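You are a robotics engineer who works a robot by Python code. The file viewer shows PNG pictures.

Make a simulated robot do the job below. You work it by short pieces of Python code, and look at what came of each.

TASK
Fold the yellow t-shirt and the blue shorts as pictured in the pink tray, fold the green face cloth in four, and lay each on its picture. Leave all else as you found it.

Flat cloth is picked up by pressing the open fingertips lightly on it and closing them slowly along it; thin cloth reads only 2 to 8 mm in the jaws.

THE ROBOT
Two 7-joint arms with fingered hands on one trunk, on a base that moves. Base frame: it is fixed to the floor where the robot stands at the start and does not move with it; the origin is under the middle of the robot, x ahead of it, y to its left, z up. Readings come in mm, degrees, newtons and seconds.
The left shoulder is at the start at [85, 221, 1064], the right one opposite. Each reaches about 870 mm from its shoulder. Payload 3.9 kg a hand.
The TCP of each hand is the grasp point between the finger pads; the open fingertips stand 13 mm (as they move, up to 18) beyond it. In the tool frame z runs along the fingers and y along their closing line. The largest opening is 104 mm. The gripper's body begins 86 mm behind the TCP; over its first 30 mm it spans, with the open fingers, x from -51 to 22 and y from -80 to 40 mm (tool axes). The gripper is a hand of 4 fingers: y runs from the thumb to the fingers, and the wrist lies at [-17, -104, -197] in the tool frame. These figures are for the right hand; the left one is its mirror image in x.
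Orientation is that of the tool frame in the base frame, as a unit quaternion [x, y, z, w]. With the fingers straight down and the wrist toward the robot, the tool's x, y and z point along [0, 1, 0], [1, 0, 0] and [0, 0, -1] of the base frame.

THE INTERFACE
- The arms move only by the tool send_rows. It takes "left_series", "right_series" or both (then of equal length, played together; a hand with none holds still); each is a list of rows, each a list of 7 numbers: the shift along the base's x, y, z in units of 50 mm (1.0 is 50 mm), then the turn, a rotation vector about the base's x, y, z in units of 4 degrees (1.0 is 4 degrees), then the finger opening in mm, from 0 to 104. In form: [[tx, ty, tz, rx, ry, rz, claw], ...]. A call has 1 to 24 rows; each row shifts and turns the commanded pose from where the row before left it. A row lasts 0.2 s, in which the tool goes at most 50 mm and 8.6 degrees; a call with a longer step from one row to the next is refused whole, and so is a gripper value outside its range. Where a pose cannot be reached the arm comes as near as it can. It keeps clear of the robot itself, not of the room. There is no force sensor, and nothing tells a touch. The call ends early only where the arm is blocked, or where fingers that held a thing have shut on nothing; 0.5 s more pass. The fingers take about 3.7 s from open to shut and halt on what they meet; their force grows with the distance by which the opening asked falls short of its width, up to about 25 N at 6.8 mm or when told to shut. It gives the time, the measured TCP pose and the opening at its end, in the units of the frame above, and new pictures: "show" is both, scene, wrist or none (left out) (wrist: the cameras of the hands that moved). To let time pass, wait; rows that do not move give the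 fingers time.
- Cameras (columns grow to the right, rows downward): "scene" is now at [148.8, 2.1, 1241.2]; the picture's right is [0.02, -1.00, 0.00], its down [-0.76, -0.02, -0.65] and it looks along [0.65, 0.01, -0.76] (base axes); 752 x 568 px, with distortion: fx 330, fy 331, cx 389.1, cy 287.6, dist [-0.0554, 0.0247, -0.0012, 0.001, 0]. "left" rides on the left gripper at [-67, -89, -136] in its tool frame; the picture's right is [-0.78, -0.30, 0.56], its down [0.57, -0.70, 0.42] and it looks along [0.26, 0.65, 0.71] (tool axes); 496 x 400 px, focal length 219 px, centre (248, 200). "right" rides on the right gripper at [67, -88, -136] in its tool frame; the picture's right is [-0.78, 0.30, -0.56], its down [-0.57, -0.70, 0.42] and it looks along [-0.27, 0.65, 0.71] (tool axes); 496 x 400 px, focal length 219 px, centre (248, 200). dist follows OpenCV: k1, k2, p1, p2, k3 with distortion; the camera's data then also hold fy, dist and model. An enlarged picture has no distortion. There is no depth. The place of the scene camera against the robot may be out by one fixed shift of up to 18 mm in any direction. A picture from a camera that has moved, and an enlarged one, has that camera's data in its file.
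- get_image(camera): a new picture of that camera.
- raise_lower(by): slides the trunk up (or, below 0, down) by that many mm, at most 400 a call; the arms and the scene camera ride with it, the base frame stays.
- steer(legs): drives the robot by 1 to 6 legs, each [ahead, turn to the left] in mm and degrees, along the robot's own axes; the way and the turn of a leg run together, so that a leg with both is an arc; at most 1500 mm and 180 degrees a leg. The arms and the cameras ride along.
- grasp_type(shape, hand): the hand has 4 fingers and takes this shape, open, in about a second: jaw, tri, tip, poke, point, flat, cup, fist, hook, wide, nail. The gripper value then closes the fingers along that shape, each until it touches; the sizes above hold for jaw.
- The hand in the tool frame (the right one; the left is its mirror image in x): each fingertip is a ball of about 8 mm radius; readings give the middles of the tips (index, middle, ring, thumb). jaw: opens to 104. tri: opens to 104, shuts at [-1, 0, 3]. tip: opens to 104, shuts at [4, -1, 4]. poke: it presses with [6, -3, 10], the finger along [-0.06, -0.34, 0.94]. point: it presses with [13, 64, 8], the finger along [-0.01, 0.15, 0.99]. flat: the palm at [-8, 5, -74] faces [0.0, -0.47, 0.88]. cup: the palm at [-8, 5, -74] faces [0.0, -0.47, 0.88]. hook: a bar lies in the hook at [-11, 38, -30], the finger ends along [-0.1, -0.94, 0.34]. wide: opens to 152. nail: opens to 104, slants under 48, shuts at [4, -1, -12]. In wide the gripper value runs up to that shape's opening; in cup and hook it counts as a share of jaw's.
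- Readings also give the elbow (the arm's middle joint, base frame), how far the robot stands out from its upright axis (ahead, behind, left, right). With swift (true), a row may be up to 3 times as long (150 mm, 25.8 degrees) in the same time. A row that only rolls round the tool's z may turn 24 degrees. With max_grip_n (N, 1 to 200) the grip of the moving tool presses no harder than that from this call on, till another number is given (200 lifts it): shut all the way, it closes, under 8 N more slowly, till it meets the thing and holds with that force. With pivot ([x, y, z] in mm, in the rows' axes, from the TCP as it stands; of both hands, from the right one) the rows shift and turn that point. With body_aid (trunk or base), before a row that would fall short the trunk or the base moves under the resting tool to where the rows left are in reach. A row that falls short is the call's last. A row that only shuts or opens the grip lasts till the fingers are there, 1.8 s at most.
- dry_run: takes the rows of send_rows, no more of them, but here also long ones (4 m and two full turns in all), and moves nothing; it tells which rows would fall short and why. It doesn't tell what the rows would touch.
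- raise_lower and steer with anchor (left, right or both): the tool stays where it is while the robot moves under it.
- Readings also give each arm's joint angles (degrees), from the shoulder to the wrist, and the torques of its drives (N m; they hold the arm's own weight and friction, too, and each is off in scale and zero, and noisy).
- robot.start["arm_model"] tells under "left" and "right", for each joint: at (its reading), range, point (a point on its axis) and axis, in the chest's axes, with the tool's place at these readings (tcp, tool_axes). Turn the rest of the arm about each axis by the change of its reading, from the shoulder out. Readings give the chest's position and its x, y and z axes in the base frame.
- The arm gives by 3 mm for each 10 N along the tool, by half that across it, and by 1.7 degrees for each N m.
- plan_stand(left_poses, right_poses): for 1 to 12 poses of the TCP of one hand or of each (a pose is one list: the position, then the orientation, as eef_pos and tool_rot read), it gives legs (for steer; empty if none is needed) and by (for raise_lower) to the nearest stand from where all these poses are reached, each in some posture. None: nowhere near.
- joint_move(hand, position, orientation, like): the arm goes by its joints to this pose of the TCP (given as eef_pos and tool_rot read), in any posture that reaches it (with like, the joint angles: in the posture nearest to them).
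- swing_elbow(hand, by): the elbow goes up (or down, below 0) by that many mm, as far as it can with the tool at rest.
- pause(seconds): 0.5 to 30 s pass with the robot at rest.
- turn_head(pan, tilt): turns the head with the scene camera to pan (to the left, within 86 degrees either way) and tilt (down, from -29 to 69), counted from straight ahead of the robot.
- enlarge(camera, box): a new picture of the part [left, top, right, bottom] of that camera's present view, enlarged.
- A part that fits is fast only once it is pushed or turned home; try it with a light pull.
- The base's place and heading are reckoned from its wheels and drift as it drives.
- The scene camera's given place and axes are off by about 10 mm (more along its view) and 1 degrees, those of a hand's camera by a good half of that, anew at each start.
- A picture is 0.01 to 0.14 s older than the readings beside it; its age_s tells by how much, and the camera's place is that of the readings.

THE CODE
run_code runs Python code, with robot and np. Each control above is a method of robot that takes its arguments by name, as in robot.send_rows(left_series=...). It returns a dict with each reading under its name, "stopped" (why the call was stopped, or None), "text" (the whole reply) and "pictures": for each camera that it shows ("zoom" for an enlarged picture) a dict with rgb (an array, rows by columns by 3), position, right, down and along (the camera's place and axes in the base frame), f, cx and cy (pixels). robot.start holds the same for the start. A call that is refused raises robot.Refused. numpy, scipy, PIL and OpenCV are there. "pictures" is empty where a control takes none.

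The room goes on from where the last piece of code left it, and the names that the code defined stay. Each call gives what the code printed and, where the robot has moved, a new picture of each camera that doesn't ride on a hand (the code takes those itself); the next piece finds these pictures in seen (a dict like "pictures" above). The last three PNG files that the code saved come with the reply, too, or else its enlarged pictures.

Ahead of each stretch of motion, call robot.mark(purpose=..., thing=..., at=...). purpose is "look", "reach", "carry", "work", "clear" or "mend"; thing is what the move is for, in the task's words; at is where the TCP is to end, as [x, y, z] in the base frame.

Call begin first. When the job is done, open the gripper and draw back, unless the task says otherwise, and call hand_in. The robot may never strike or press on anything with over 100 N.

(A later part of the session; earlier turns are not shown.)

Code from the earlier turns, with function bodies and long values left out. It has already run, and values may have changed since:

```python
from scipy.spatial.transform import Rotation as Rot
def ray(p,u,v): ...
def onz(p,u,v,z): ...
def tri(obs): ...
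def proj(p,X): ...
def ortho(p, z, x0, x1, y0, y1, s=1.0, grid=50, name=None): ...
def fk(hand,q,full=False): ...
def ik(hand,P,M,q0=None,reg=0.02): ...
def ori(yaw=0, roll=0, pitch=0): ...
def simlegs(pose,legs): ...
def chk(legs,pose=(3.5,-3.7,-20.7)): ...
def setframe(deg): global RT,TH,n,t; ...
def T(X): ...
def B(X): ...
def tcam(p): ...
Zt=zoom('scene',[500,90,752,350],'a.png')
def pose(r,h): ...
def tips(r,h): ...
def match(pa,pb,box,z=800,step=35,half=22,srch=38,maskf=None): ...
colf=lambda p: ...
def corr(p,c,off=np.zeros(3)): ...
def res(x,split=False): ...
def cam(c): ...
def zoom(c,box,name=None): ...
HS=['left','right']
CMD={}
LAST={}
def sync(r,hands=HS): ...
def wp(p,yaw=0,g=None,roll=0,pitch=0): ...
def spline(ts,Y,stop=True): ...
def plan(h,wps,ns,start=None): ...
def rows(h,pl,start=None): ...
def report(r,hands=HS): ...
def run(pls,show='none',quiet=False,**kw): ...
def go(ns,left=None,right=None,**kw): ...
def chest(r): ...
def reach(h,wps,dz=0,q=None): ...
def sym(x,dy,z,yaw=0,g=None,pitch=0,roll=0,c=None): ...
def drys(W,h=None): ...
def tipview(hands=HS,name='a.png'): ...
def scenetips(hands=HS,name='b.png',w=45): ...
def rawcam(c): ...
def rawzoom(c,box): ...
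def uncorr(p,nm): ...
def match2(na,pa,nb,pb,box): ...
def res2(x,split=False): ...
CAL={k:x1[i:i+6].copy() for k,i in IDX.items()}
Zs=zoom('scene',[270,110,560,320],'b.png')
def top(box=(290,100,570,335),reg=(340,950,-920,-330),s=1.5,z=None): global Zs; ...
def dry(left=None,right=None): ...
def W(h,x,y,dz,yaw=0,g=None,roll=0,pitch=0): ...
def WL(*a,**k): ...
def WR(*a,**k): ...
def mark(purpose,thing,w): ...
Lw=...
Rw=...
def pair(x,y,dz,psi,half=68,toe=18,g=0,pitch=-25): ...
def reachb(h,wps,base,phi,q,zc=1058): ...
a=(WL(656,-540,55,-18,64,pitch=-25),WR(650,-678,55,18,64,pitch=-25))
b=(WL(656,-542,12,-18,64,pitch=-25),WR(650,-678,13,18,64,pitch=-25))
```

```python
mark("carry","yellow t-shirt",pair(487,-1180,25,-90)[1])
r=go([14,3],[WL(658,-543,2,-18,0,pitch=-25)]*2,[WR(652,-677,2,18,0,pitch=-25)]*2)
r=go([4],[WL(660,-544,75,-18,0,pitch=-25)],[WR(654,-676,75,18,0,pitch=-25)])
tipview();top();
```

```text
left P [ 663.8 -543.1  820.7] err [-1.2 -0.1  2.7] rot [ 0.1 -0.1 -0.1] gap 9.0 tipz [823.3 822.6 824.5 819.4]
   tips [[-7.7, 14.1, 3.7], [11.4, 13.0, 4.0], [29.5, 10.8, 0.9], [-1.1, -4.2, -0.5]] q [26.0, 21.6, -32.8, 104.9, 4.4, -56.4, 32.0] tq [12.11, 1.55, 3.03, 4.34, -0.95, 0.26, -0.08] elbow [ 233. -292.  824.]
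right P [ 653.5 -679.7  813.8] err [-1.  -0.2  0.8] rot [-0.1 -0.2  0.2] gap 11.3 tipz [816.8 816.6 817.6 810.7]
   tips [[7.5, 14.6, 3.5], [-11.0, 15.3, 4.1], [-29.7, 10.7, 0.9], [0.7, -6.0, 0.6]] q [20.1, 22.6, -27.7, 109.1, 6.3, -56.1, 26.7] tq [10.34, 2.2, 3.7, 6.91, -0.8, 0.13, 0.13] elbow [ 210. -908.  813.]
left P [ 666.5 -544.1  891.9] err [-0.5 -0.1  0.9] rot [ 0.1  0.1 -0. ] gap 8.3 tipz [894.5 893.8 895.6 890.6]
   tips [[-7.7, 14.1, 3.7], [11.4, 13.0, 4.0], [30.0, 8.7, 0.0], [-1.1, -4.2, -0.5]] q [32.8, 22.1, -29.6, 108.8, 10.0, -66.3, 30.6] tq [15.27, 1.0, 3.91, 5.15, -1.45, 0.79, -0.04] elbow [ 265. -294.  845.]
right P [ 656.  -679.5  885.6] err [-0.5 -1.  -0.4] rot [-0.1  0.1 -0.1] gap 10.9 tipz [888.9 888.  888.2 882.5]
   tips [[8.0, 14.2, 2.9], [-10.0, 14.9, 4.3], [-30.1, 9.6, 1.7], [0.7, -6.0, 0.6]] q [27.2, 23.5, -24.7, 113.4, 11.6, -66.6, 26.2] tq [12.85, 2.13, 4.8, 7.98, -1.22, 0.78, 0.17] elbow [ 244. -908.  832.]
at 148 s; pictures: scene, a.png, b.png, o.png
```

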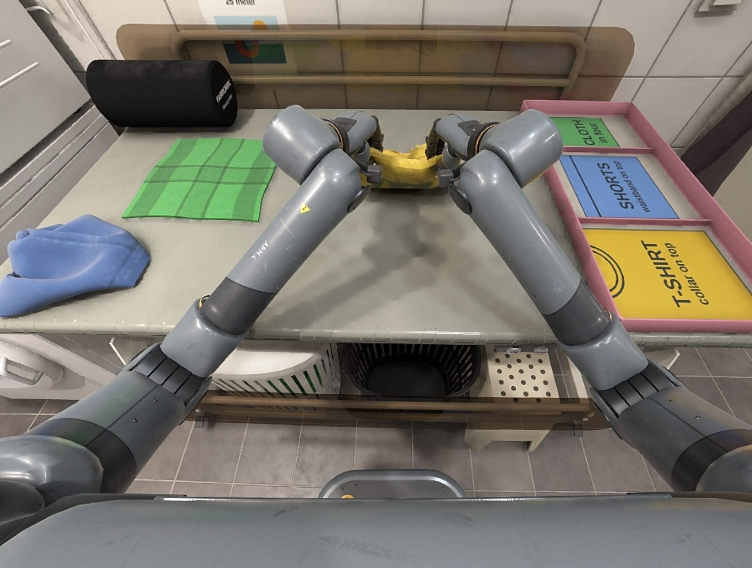

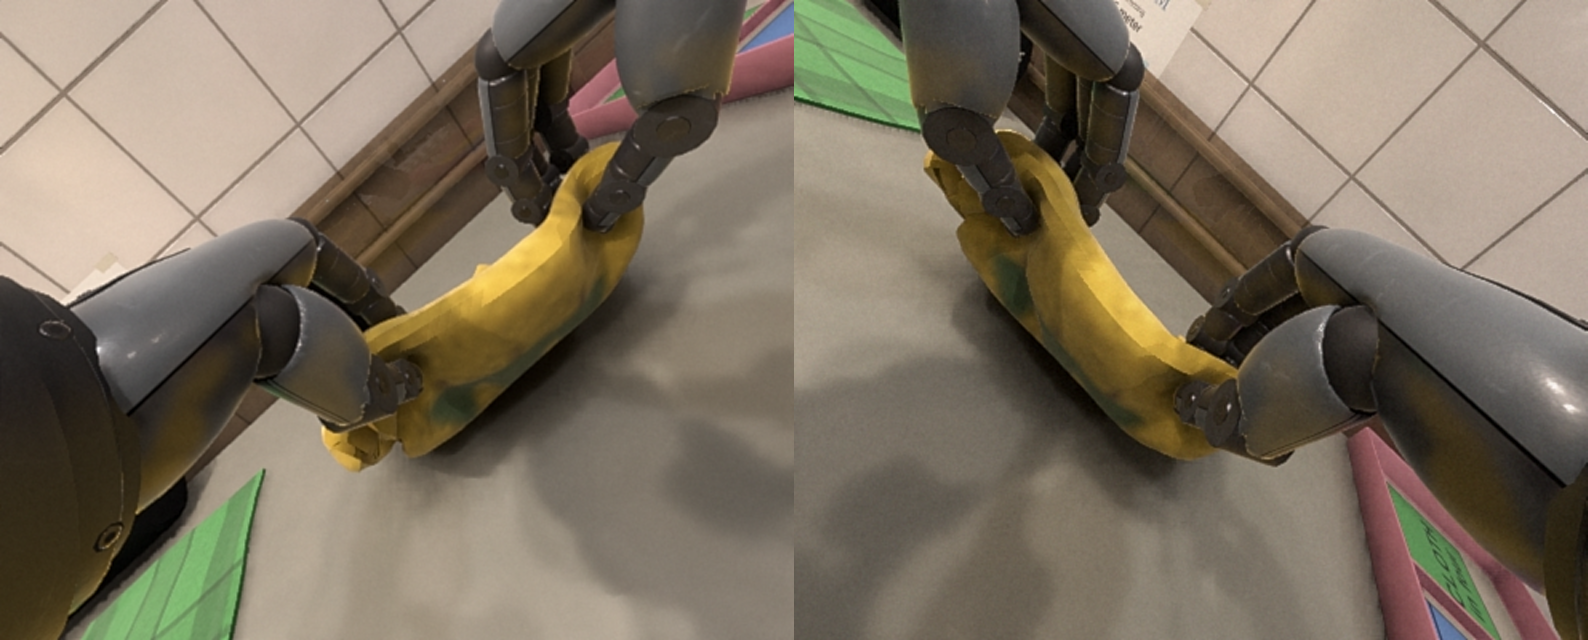

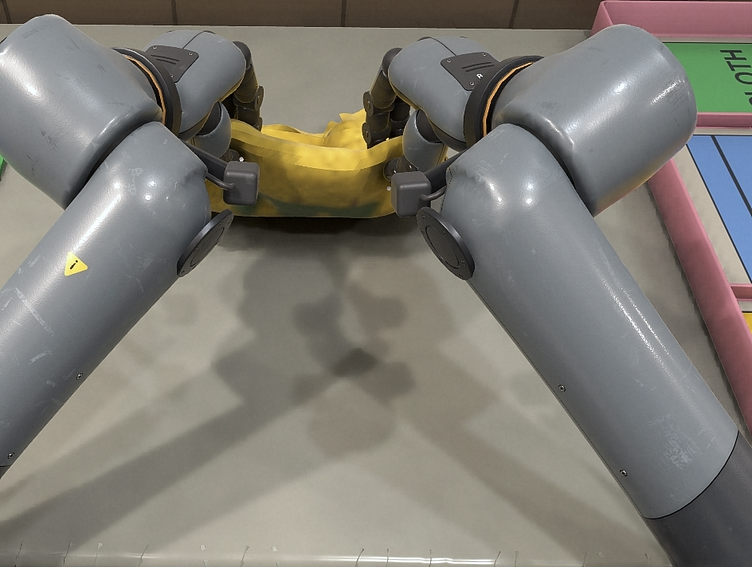

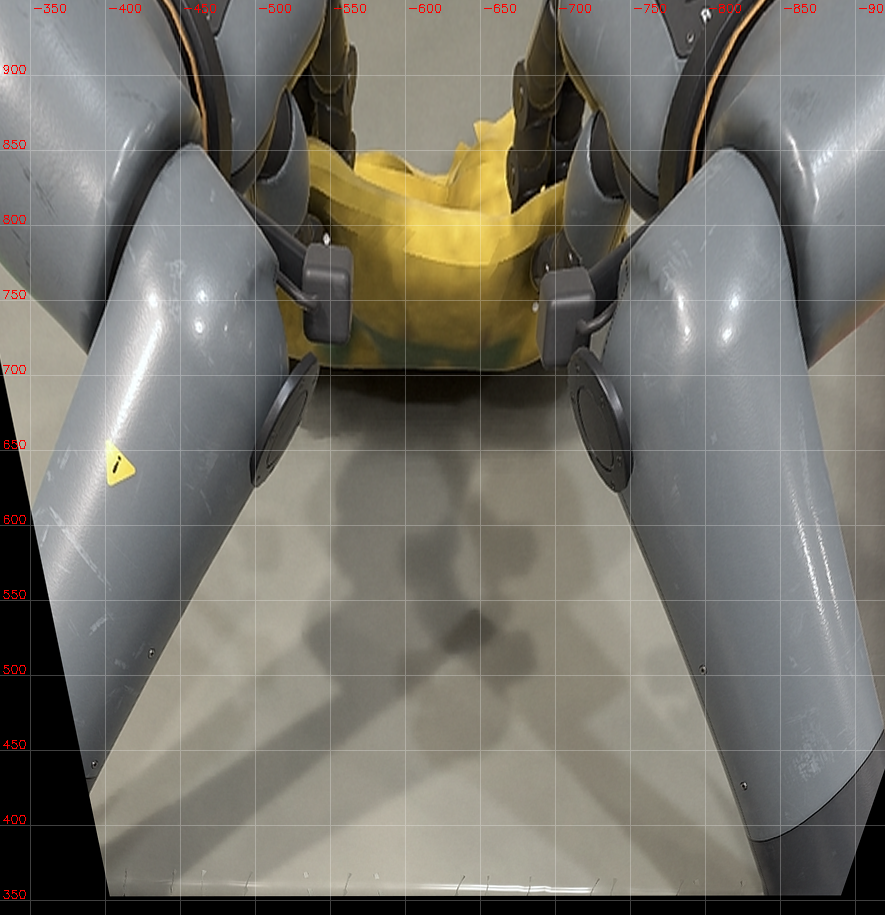

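```python
Wp=[pair(665,-610,215,0,half=66),pair(645,-670,300,-14,half=66),pair(575,-790,305,-42,half=66)]
Lw,Rw=[w[0] for w in Wp],[w[1] for w in Wp]
if dry(Lw,Rw): r=go([5,4,6],Lw,Rw);tipview();top(box=(380,20,700,300));
```

```text
every row is in reach
left P [ 625.8 -741.5 1121.3] err [-0.4 -0.6  0.3] rot [-0.1 -0.2 -0. ] gap 7.3 tipz [1123.9 1124.4 1125.  1120. ]
   tips [[-7.7, 14.1, 3.7], [11.7, 12.0, 2.2], [30.0, 8.6, 0.0], [-1.1, -4.2, -0.5]] q [74.1, 12.9, -23.3, 88.0, 56.3, -74.6, 5.4] tq [18.55, 3.88, 4.9, 3.41, -1.11, 1.03, -0.09] elbow [ 379. -390. 1012.]
right P [ 533.2 -842.5 1115.3] err [-0.1 -0.9 -0.7] rot [ 0.  -0.2  0.2] gap 10.4 tipz [1118.7 1117.7 1119.5 1112.4]
   tips [[8.0, 14.2, 2.9], [-10.0, 14.9, 4.3], [-29.8, 9.6, -0.2], [-1.4, -6.1, 0.3]] q [51.7, 64.5, -18.9, 136.7, 35.3, -114.9, 69.4] tq [10.85, 7.15, 6.85, -1.46, -1.26, 0.17, 0.11] elbow [  272. -1042.  1027.]
at 153 s; pictures: scene, a.png, b.png, o.png
```

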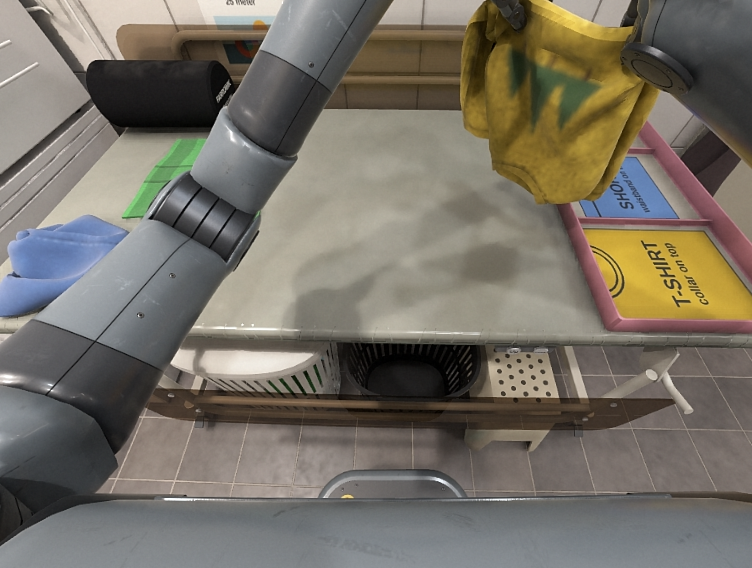

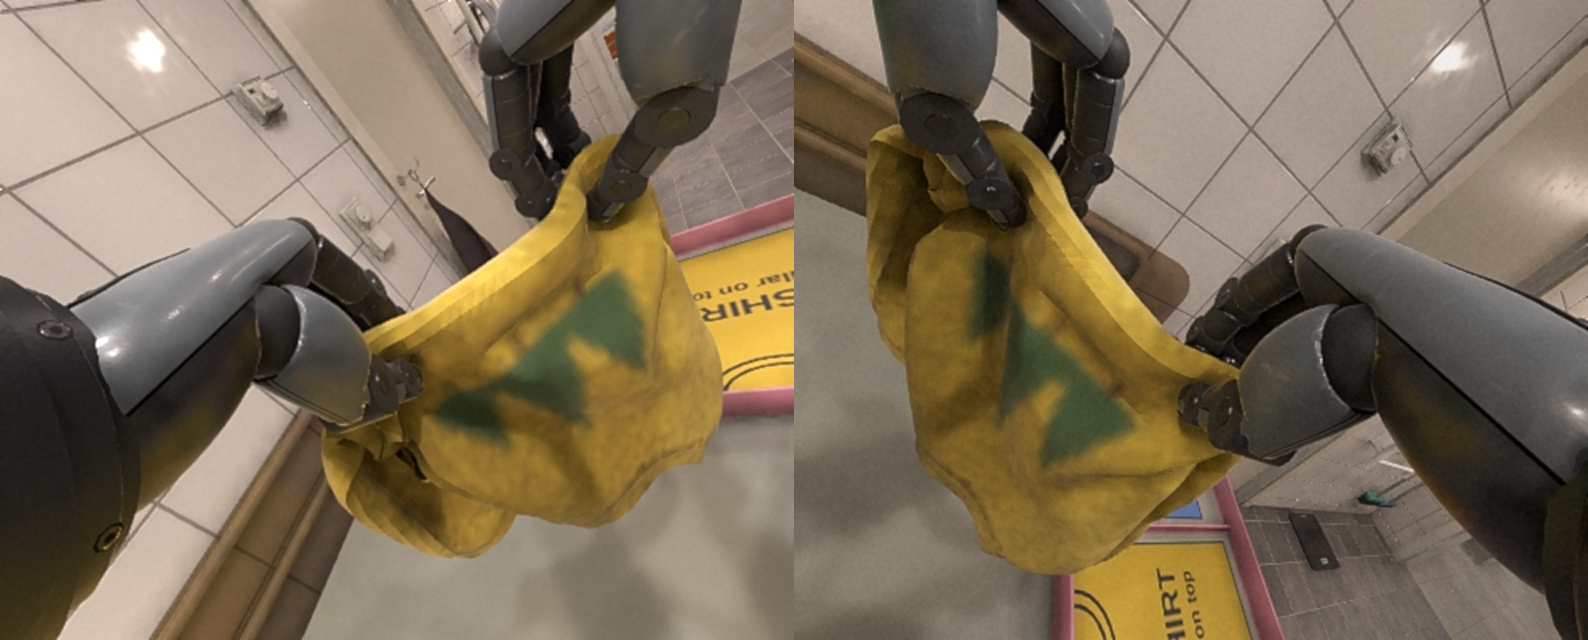

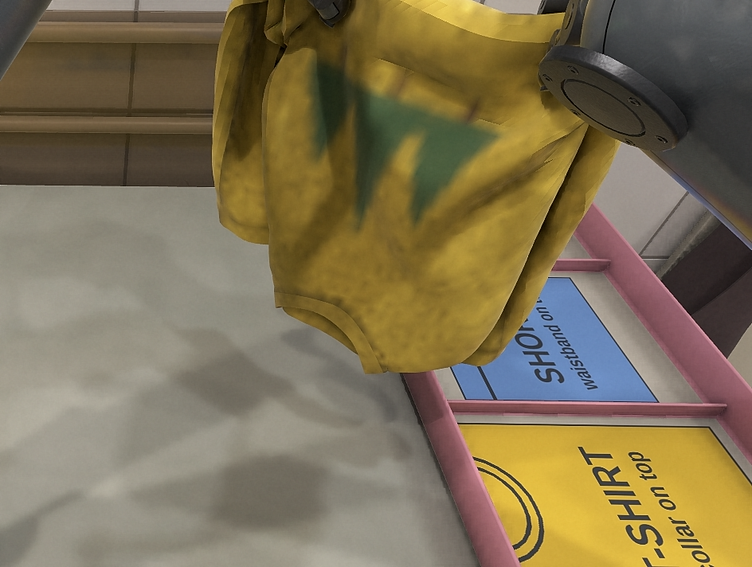

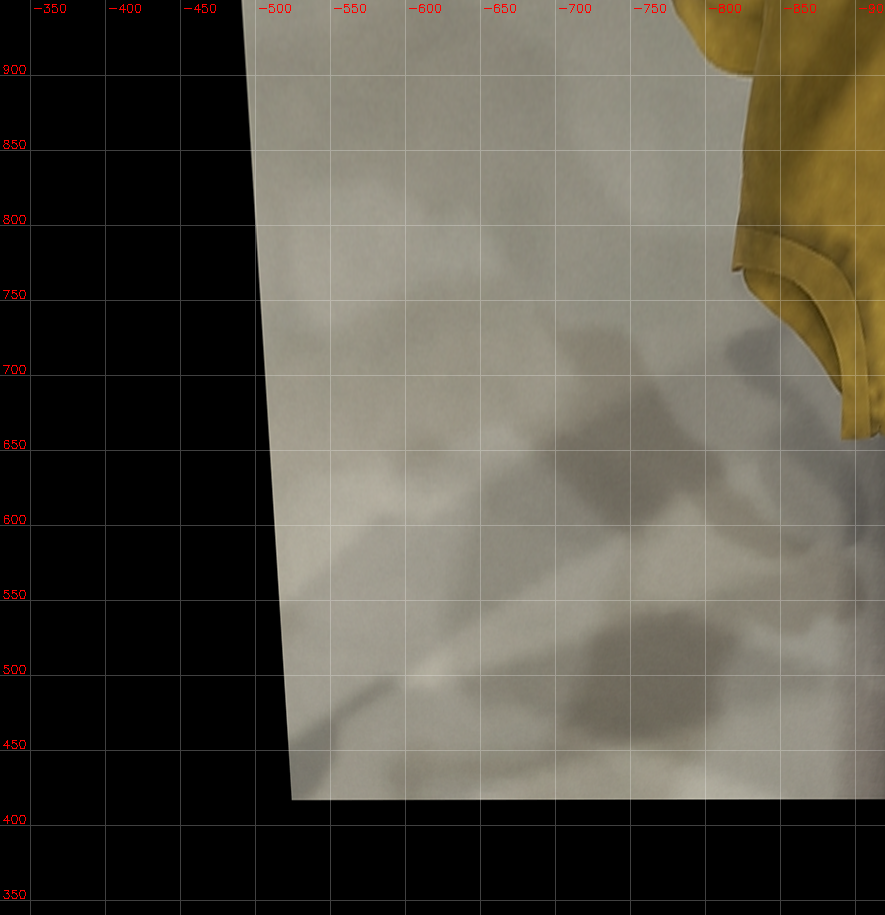

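```python
print('collar tip',tri([(Zs,365,373),(LAST['left'],703/1.6,463/1.6)]))
print('collar tip L',tri([(Zs,276,306),(LAST['right'],(983-794)/1.6,550/1.6)]))
Zt2=zoom('scene',[560,190,752,345],'b.png')
a=ortho(Zt2,800,320,660,-1270,-900,s=2.2,grid=50,name='o.png')
ortho(corr(Zt,CAL['scene']),800,320,1060,-1270,-900,s=1.3,grid=50,name='o2.png');
```

```text
collar tip (array([ 538.62, -820.08,  903.31]), [2.6, 2.6])
collar tip L (array([ 513.86, -759.03,  988.7 ]), [33.6, 33.6])
at 153 s; pictures: b.png, o.png, o2.png
```

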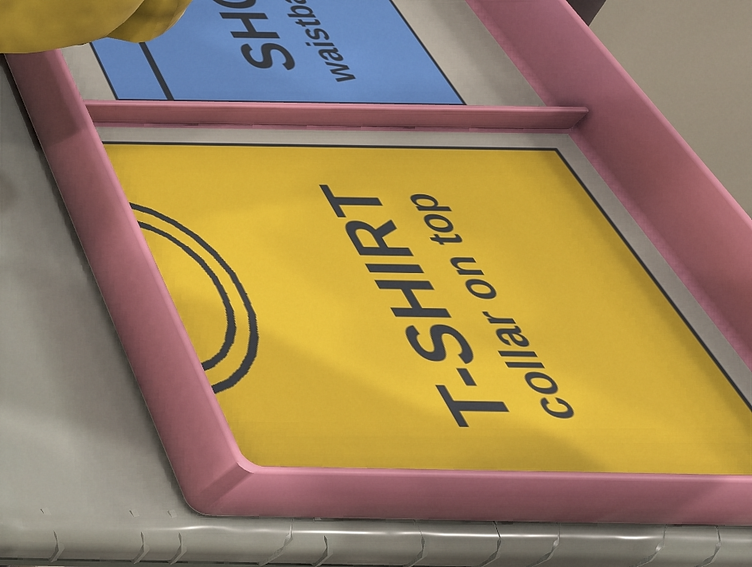

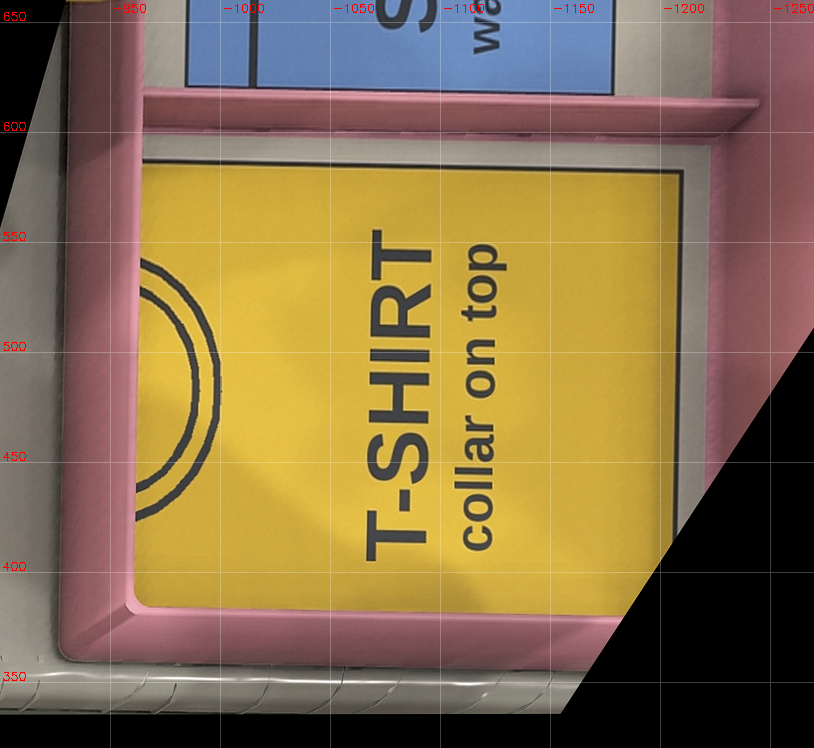

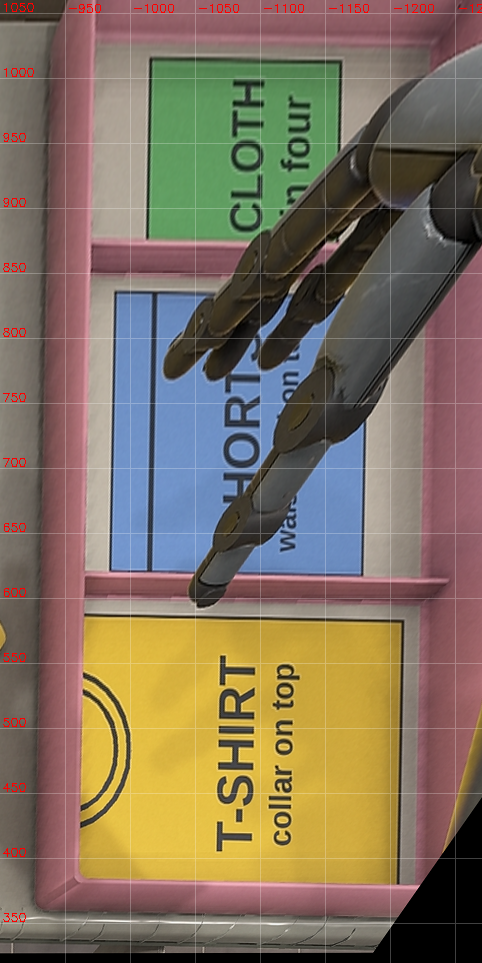

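```python
mark("carry","yellow t-shirt",pair(485,-1178,25,-90)[1])
r=robot.steer(legs=[[0,-62]],anchor='both');LAST['r']=r;print(r['text']);old=dict(CMD);sync(r);
for h in HS: print(h,(CMD[h][0]-old[h][0]).round(1))
print(T(r['left_elbow']),T(r['right_elbow']))
```

```text
time_s: 162.3
left_eef_pos: [817.8, -517.0, 1120.9]
left_tool_rot: [0.892, 0.397, 0.088, 0.197]
left_finger_gap: 7.1
left_shape: jaw
left_fingertips: [[-7.7, 14.1, 3.7], [11.7, 12.0, 2.2], [30.0, 8.6, 0.0], [-1.1, -4.2, -0.5]]
left_joint angles: [23.5, 48.1, 50.1, 130.6, 59.2, -112.1, 8.2]
left_joint torques: [8.75, 13.92, 1.65, 1.22, -0.43, 0.86, -0.04]
left_elbow: [629.0, -378.2, 910.0]
right_eef_pos: [760.4, -640.7, 1115.4]
right_tool_rot: [0.729, 0.65, 0.142, 0.16]
right_finger_gap: 10.2
right_shape: jaw
right_fingertips: [[8.0, 14.2, 2.9], [-11.1, 16.0, 4.4], [-29.8, 9.6, -0.2], [-1.4, -6.1, 0.3]]
right_joint angles: [99.2, -0.1, -55.0, 84.6, 36.0, -78.6, 64.7]
right_joint torques: [11.81, 8.97, 8.4, -0.04, -1.63, 0.16, 0.13]
right_elbow: [373.2, -879.0, 1106.0]
trunk travel left (down, up): [-511.0, 429.0]
robot x, y, heading: [184.9, -567.9, -43.6]
stands out: [510.0, 240.0, 530.0, 300.0]
chest position: [184.0, -566.7, 1058.4]
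chest axes: [[0.7204, -0.6935, -0.0003], [0.6935, 0.7204, -0.0002], [0.0004, 0.0, 1.0]]
head pan, tilt: [0.0, 55.1]
left [ 0.9  4.1 -0.1]
right [ 2.1  3.7 -0.6]
[ 488.08 -548.14  910.  ] [  94.92 -950.22 1106.  ]
at 162 s; pictures: scene
```

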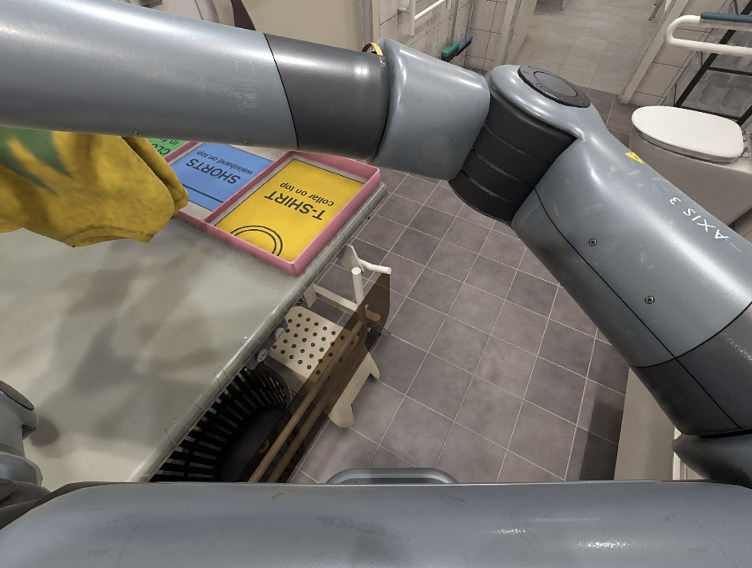

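```python
Zt3=zoom('scene',[170,120,400,290],'b.png')
ortho(Zt3,800,320,760,-1270,-880,s=1.8,grid=50,name='o.png');
Wp=[pair(520,-880,305,-68,half=66),pair(485,-955,295,-90,half=66),pair(485,-958,215,-90,half=66),pair(485,-1050,135,-90,half=66,pitch=-20),pair(485,-1176,30,-90,half=66,pitch=-18)]
Lw,Rw=[w[0] for w in Wp],[w[1] for w in Wp]
dry(Lw,Rw);reach('left',Lw);reach('right',Rw)
```

```text
every row is in reach
left [ 588. -855. 1121.] q [  35.   44.   36.  120.   70. -107.   -1.] err 0 0.0 elbow [ 492. -608.  924.]
left [ 558. -955. 1111.] q [  47.   39.   25.  104.   76. -104.  -15.] err 0 0.0 elbow [ 486. -669.  947.]
left [ 558. -958. 1031.] q [  36.   34.   25.  109.   73. -100.  -21.] err 0 0.0 elbow [ 461. -646.  892.]
left [  558. -1050.   951.] q [ 39.  30.  12.  95.  63. -89. -28.] err 0 0.0 elbow [ 447. -676.  892.]
left [  558. -1176.   846.] q [ 53.  23.   1.  59.  58. -71. -42.] err 0 0.0 elbow [ 423. -748.  931.]
right [ 461. -907. 1116.] q [  97.    5.  -56.   93.   30. -103.   79.] err 0 0.0 elbow [  78. -971. 1105.]
right [ 422. -958. 1106.] q [ 107.   12.  -66.   92.   43. -113.   98.] err 0 0.0 elbow [  62. -975. 1156.]
right [ 422. -960. 1026.] q [ 100.   11.  -73.   96.   39. -111.  105.] err 0 0.0 elbow [  60. -988. 1118.]
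right [  422. -1052.   946.] q [ 91.  18. -79.  92.  35. -97. 102.] err 0 0.0 elbow [   25. -1019.  1082.]
right [  422. -1178.   841.] q [ 83.  19. -87.  73.  31. -74.  98.] err 0 0.0 elbow [    8. -1027.  1037.]
at 162 s; pictures: scene, b.png, o.png
```

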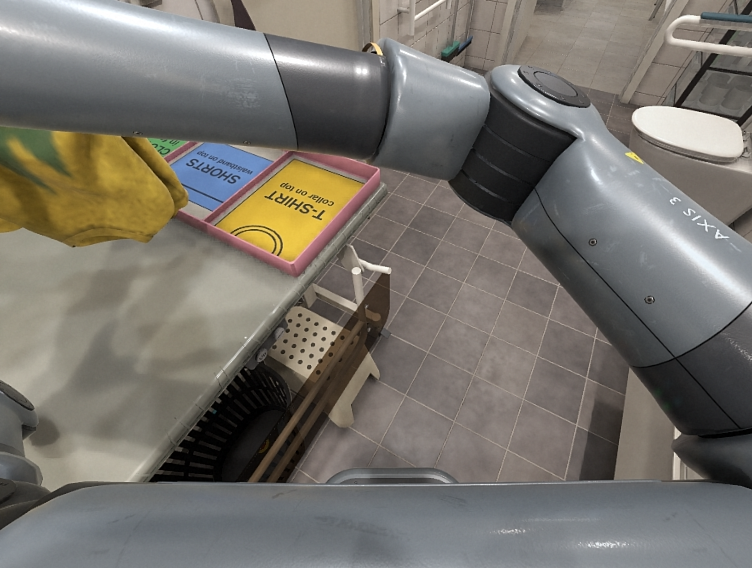

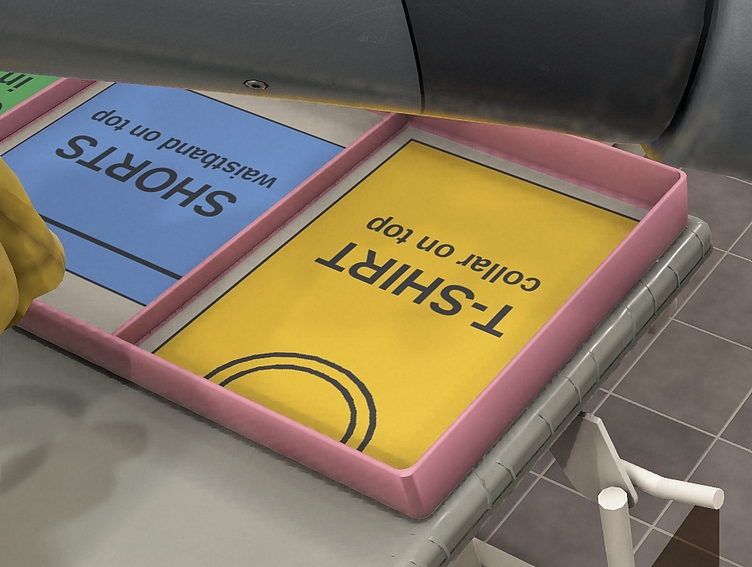

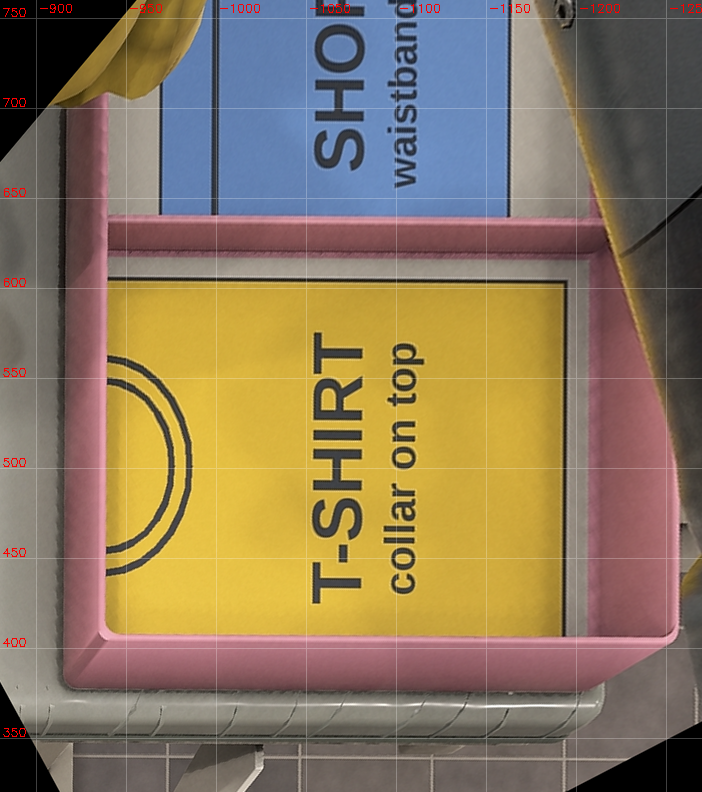

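```python
Wp=[pair(535,-875,305,-68,half=66),pair(502,-945,295,-90,half=66),pair(502,-952,240,-90,half=66)]
Lw,Rw=[w[0] for w in Wp],[w[1] for w in Wp]
mark("carry","yellow t-shirt",pair(502,-1160,25,-90)[1])
if dry(Lw,Rw): r=go([5,5,3],Lw,Rw);tipview();top(box=(130,90,400,310),reg=(320,760,-1270,-800),s=1.8)
```

```text
every row is in reach
left P [ 575.1 -951.1 1055.8] err [ 0.1  0.9 -0.2] rot [ 0.  -0.1 -0.1] gap 7.1 tipz [1058.4 1058.9 1059.5 1053.8]
   tips [[-7.7, 14.1, 3.7], [11.7, 12.0, 2.2], [30.0, 8.6, 0.0], [-1.6, -3.9, 0.4]] q [33.5, 49.6, 20.3, 104.2, 86.5, -90.0, -19.3] tq [14.39, 13.87, 3.71, 2.98, -0.35, 0.9, -0.05] elbow [ 500. -595.  934.]
right P [ 438.6 -955.  1050.4] err [ 0.1 -0.5 -0.6] rot [ 0.  -0.2  0.3] gap 9.7 tipz [1053.4 1053.1 1054.  1047.9]
   tips [[8.0, 12.9, 2.7], [-11.1, 16.0, 4.4], [-29.8, 9.3, 0.2], [-3.2, -6.2, -0.1]] q [113.8, 13.1, -80.0, 92.9, 53.4, -103.0, 109.8] tq [12.81, 10.64, 7.99, -4.4, -1.4, -0.67, 0.07] elbow [  60. -964. 1186.]
at 167 s; pictures: scene, a.png, b.png, o.png
```

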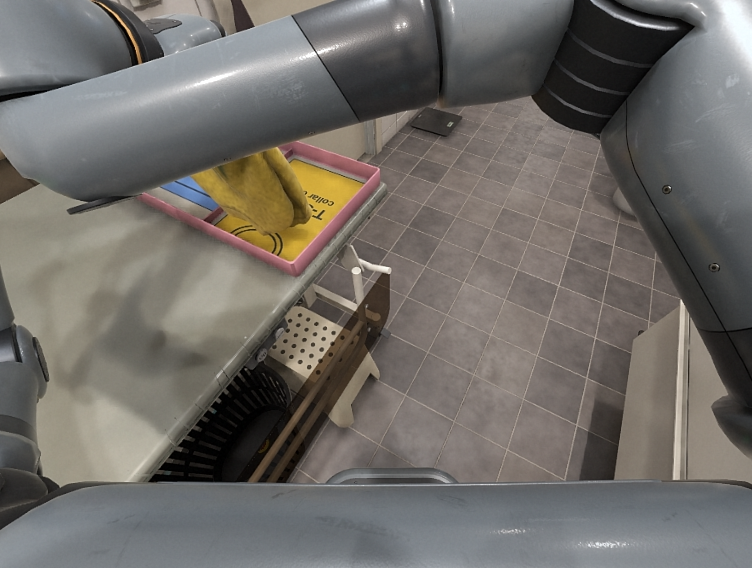

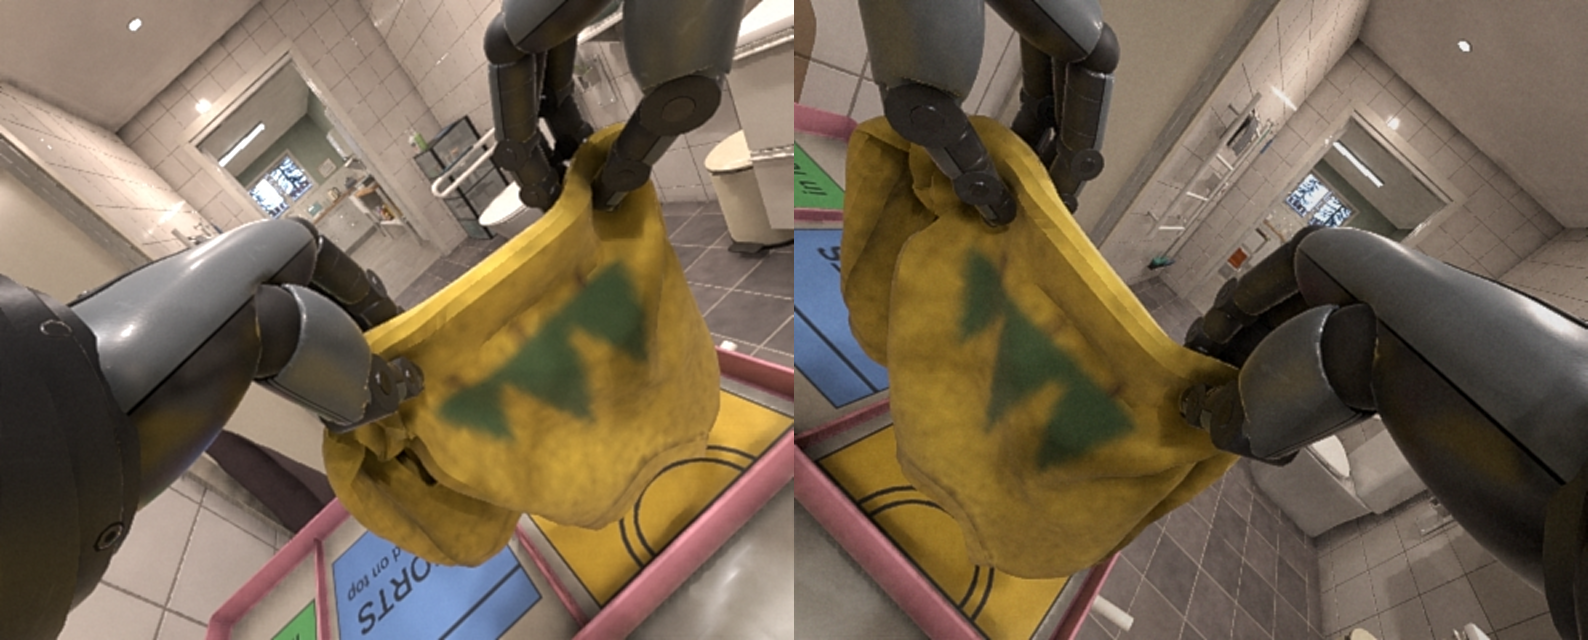

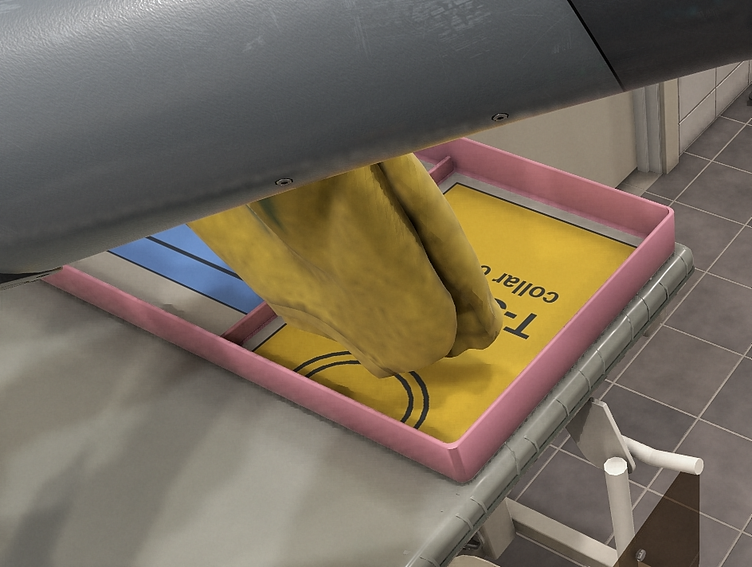

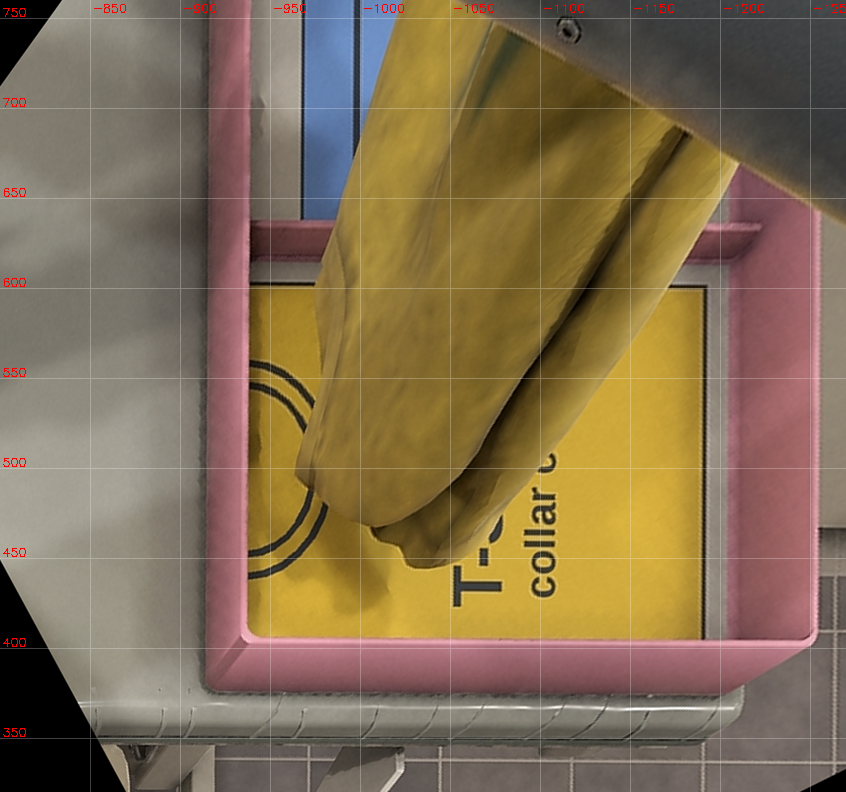

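```python
Wp=[pair(496,-962,205,-90,half=67),pair(495,-1010,168,-90,half=67,pitch=-24),pair(495,-1075,118,-90,half=67,pitch=-21),pair(496,-1128,66,-90,half=67,pitch=-19),pair(497,-1152,36,-90,half=67,pitch=-18)]
Lw,Rw=[w[0] for w in Wp],[w[1] for w in Wp]
if dry(Lw,Rw): r=go([2,3,4,4,3],Lw,Rw);tipview();top(box=(170,100,420,300),reg=(320,760,-1270,-880),s=1.8)
```

```text
every row is in reach
left P [  570.4 -1151.9   852.5] err [-0.6  0.1  0.5] rot [-0.3  0.1 -0.2] gap 7.1 tipz [853.4 854.2 855.2 850.9]
   tips [[-7.7, 14.1, 3.7], [11.7, 12.0, 2.2], [30.0, 8.6, 0.0], [-1.6, -3.9, 0.4]] q [49.1, 32.1, -8.0, 65.6, 69.5, -67.6, -38.8] tq [19.0, 9.34, 3.1, 5.48, -0.37, 0.82, -0.06] elbow [ 454. -712.  932.]
right P [  433.2 -1154.5   847.1] err [ 0.7 -0.   0.1] rot [-0.1 -0.1 -0. ] gap 8.0 tipz [847.5 847.9 849.8 843.9]
   tips [[8.5, 11.9, 3.5], [-11.0, 14.9, 4.0], [-29.8, 9.3, 0.2], [-3.3, -7.5, 0.9]] q [93.8, 17.7, -98.6, 75.8, 41.7, -72.0, 107.0] tq [16.19, 8.43, 7.14, -3.63, -1.44, -0.36, 0.12] elbow [   27. -1018.  1086.]
at 171 s; pictures: scene, a.png, b.png, o.png
```

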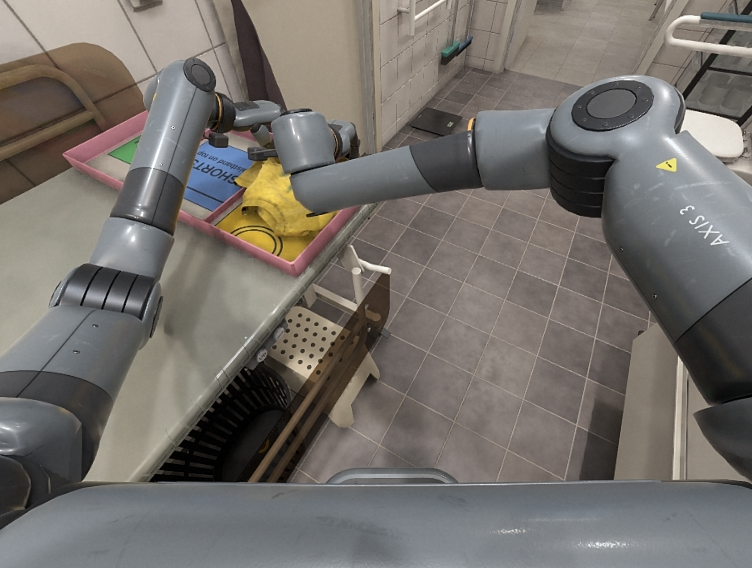

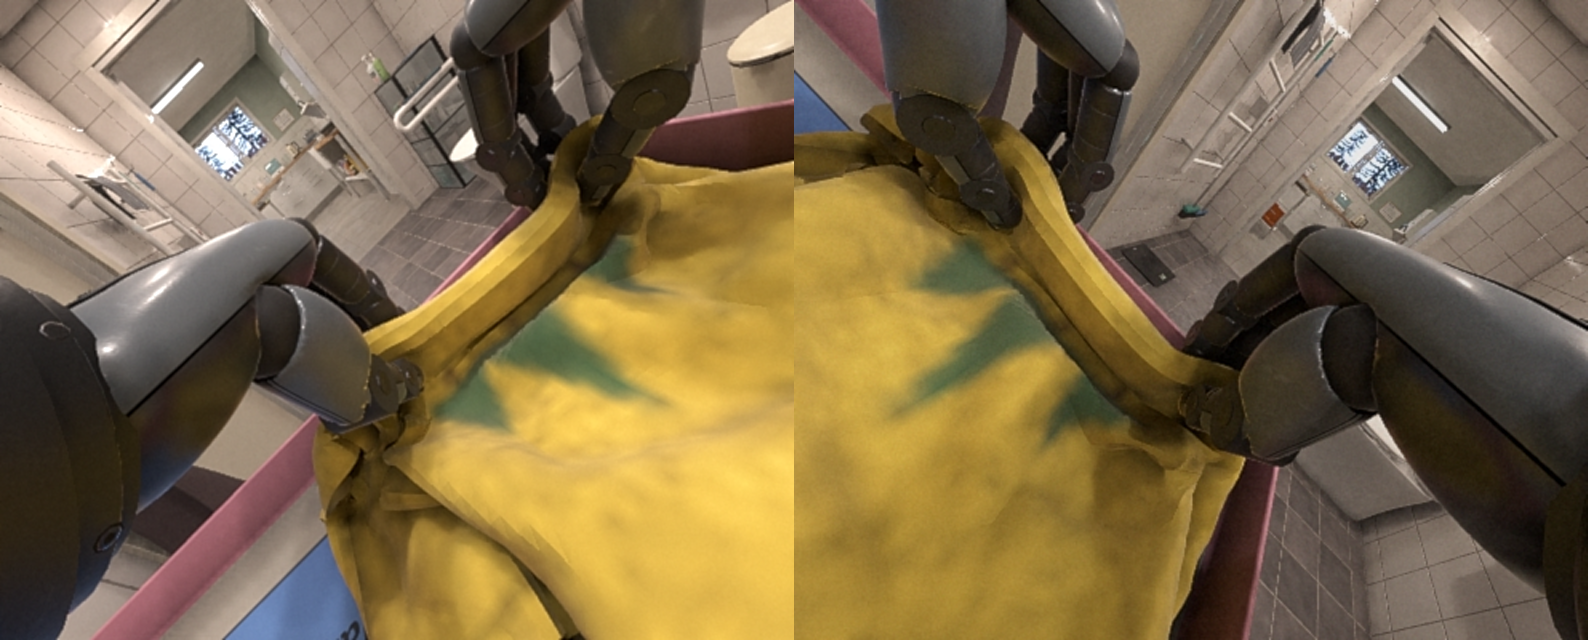

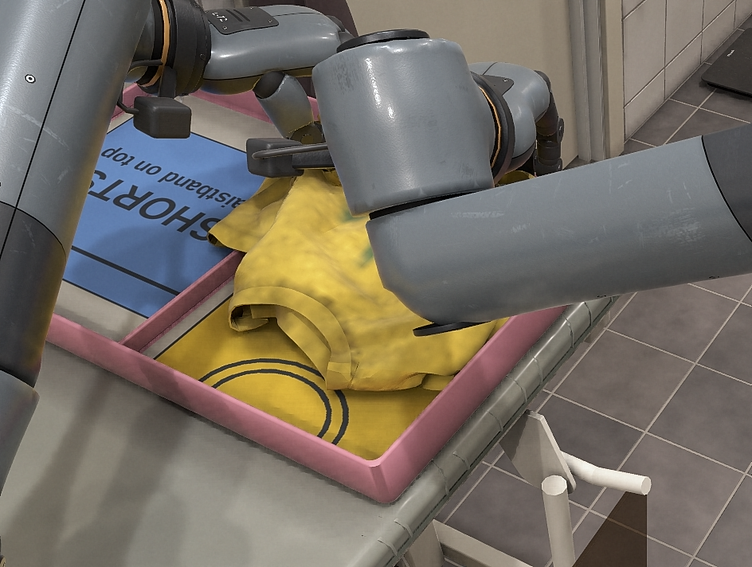

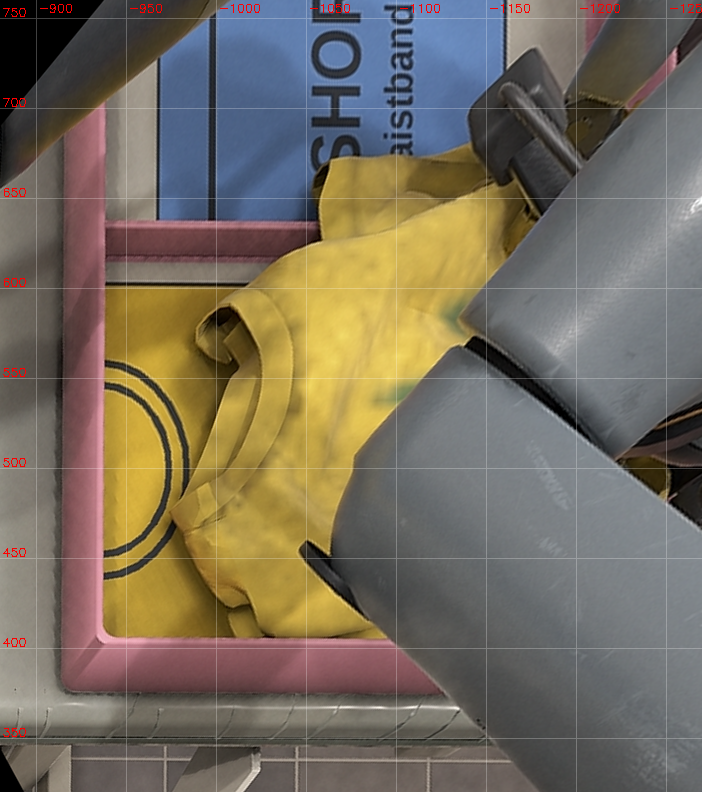

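```python
Wp=[pair(494,-1150,24,-90,half=66,pitch=-18),pair(494,-1154,27,-90,half=66,pitch=-20,g=40),pair(494,-1170,42,-90,half=66,pitch=-24,g=44),pair(494,-1172,95,-90,half=68,pitch=-24,g=44)]
Lw,Rw=[w[0] for w in Wp],[w[1] for w in Wp]
Lw.append(WL(690,-1080,130,-100,20,pitch=-15));Rw.append(WR(300,-1130,200,-60,44,pitch=-20))
mark("clear","yellow t-shirt",Rw[-1])
if dry(Lw,Rw): r=go([2,7,3,3,6],Lw,Rw);tipview();top(box=(170,100,420,300),reg=(320,760,-1270,-880),s=1.8)
```

```text
every row is in reach
left P [  697.4 -1079.7   946.1] err [0.4 0.3 0.1] rot [-0.2 -0.  -0.1] gap 20.0 tipz [947.5 946.9 950.1 940.7]
   tips [[-7.6, 16.5, 3.0], [11.6, 18.7, 4.3], [31.8, 17.9, 0.8], [-1.2, -13.8, 1.8]] q [60.3, 44.1, -3.8, 51.9, 71.7, -77.3, -40.9] tq [19.85, 12.33, 2.86, 5.31, -0.02, 0.48, -0.12] elbow [ 492. -702. 1009.]
right P [  302.7 -1131.9  1011.5] err [0.2 0.6 0.5] rot [ 0.3 -0.3  0.2] gap 44.0 tipz [1017.4 1018.2 1020.7  997.8]
   tips [[8.6, 29.5, 4.5], [-10.6, 29.2, 3.4], [-31.9, 30.6, 1.1], [0.1, -30.7, 3.4]] q [103.1, 56.1, -89.1, 118.6, 47.1, -72.8, 96.0] tq [14.35, 5.32, 8.6, -4.07, -1.38, -0.29, 0.12] elbow [ -142. -1051.  1183.]
at 175 s; pictures: scene, a.png, b.png, o.png
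```

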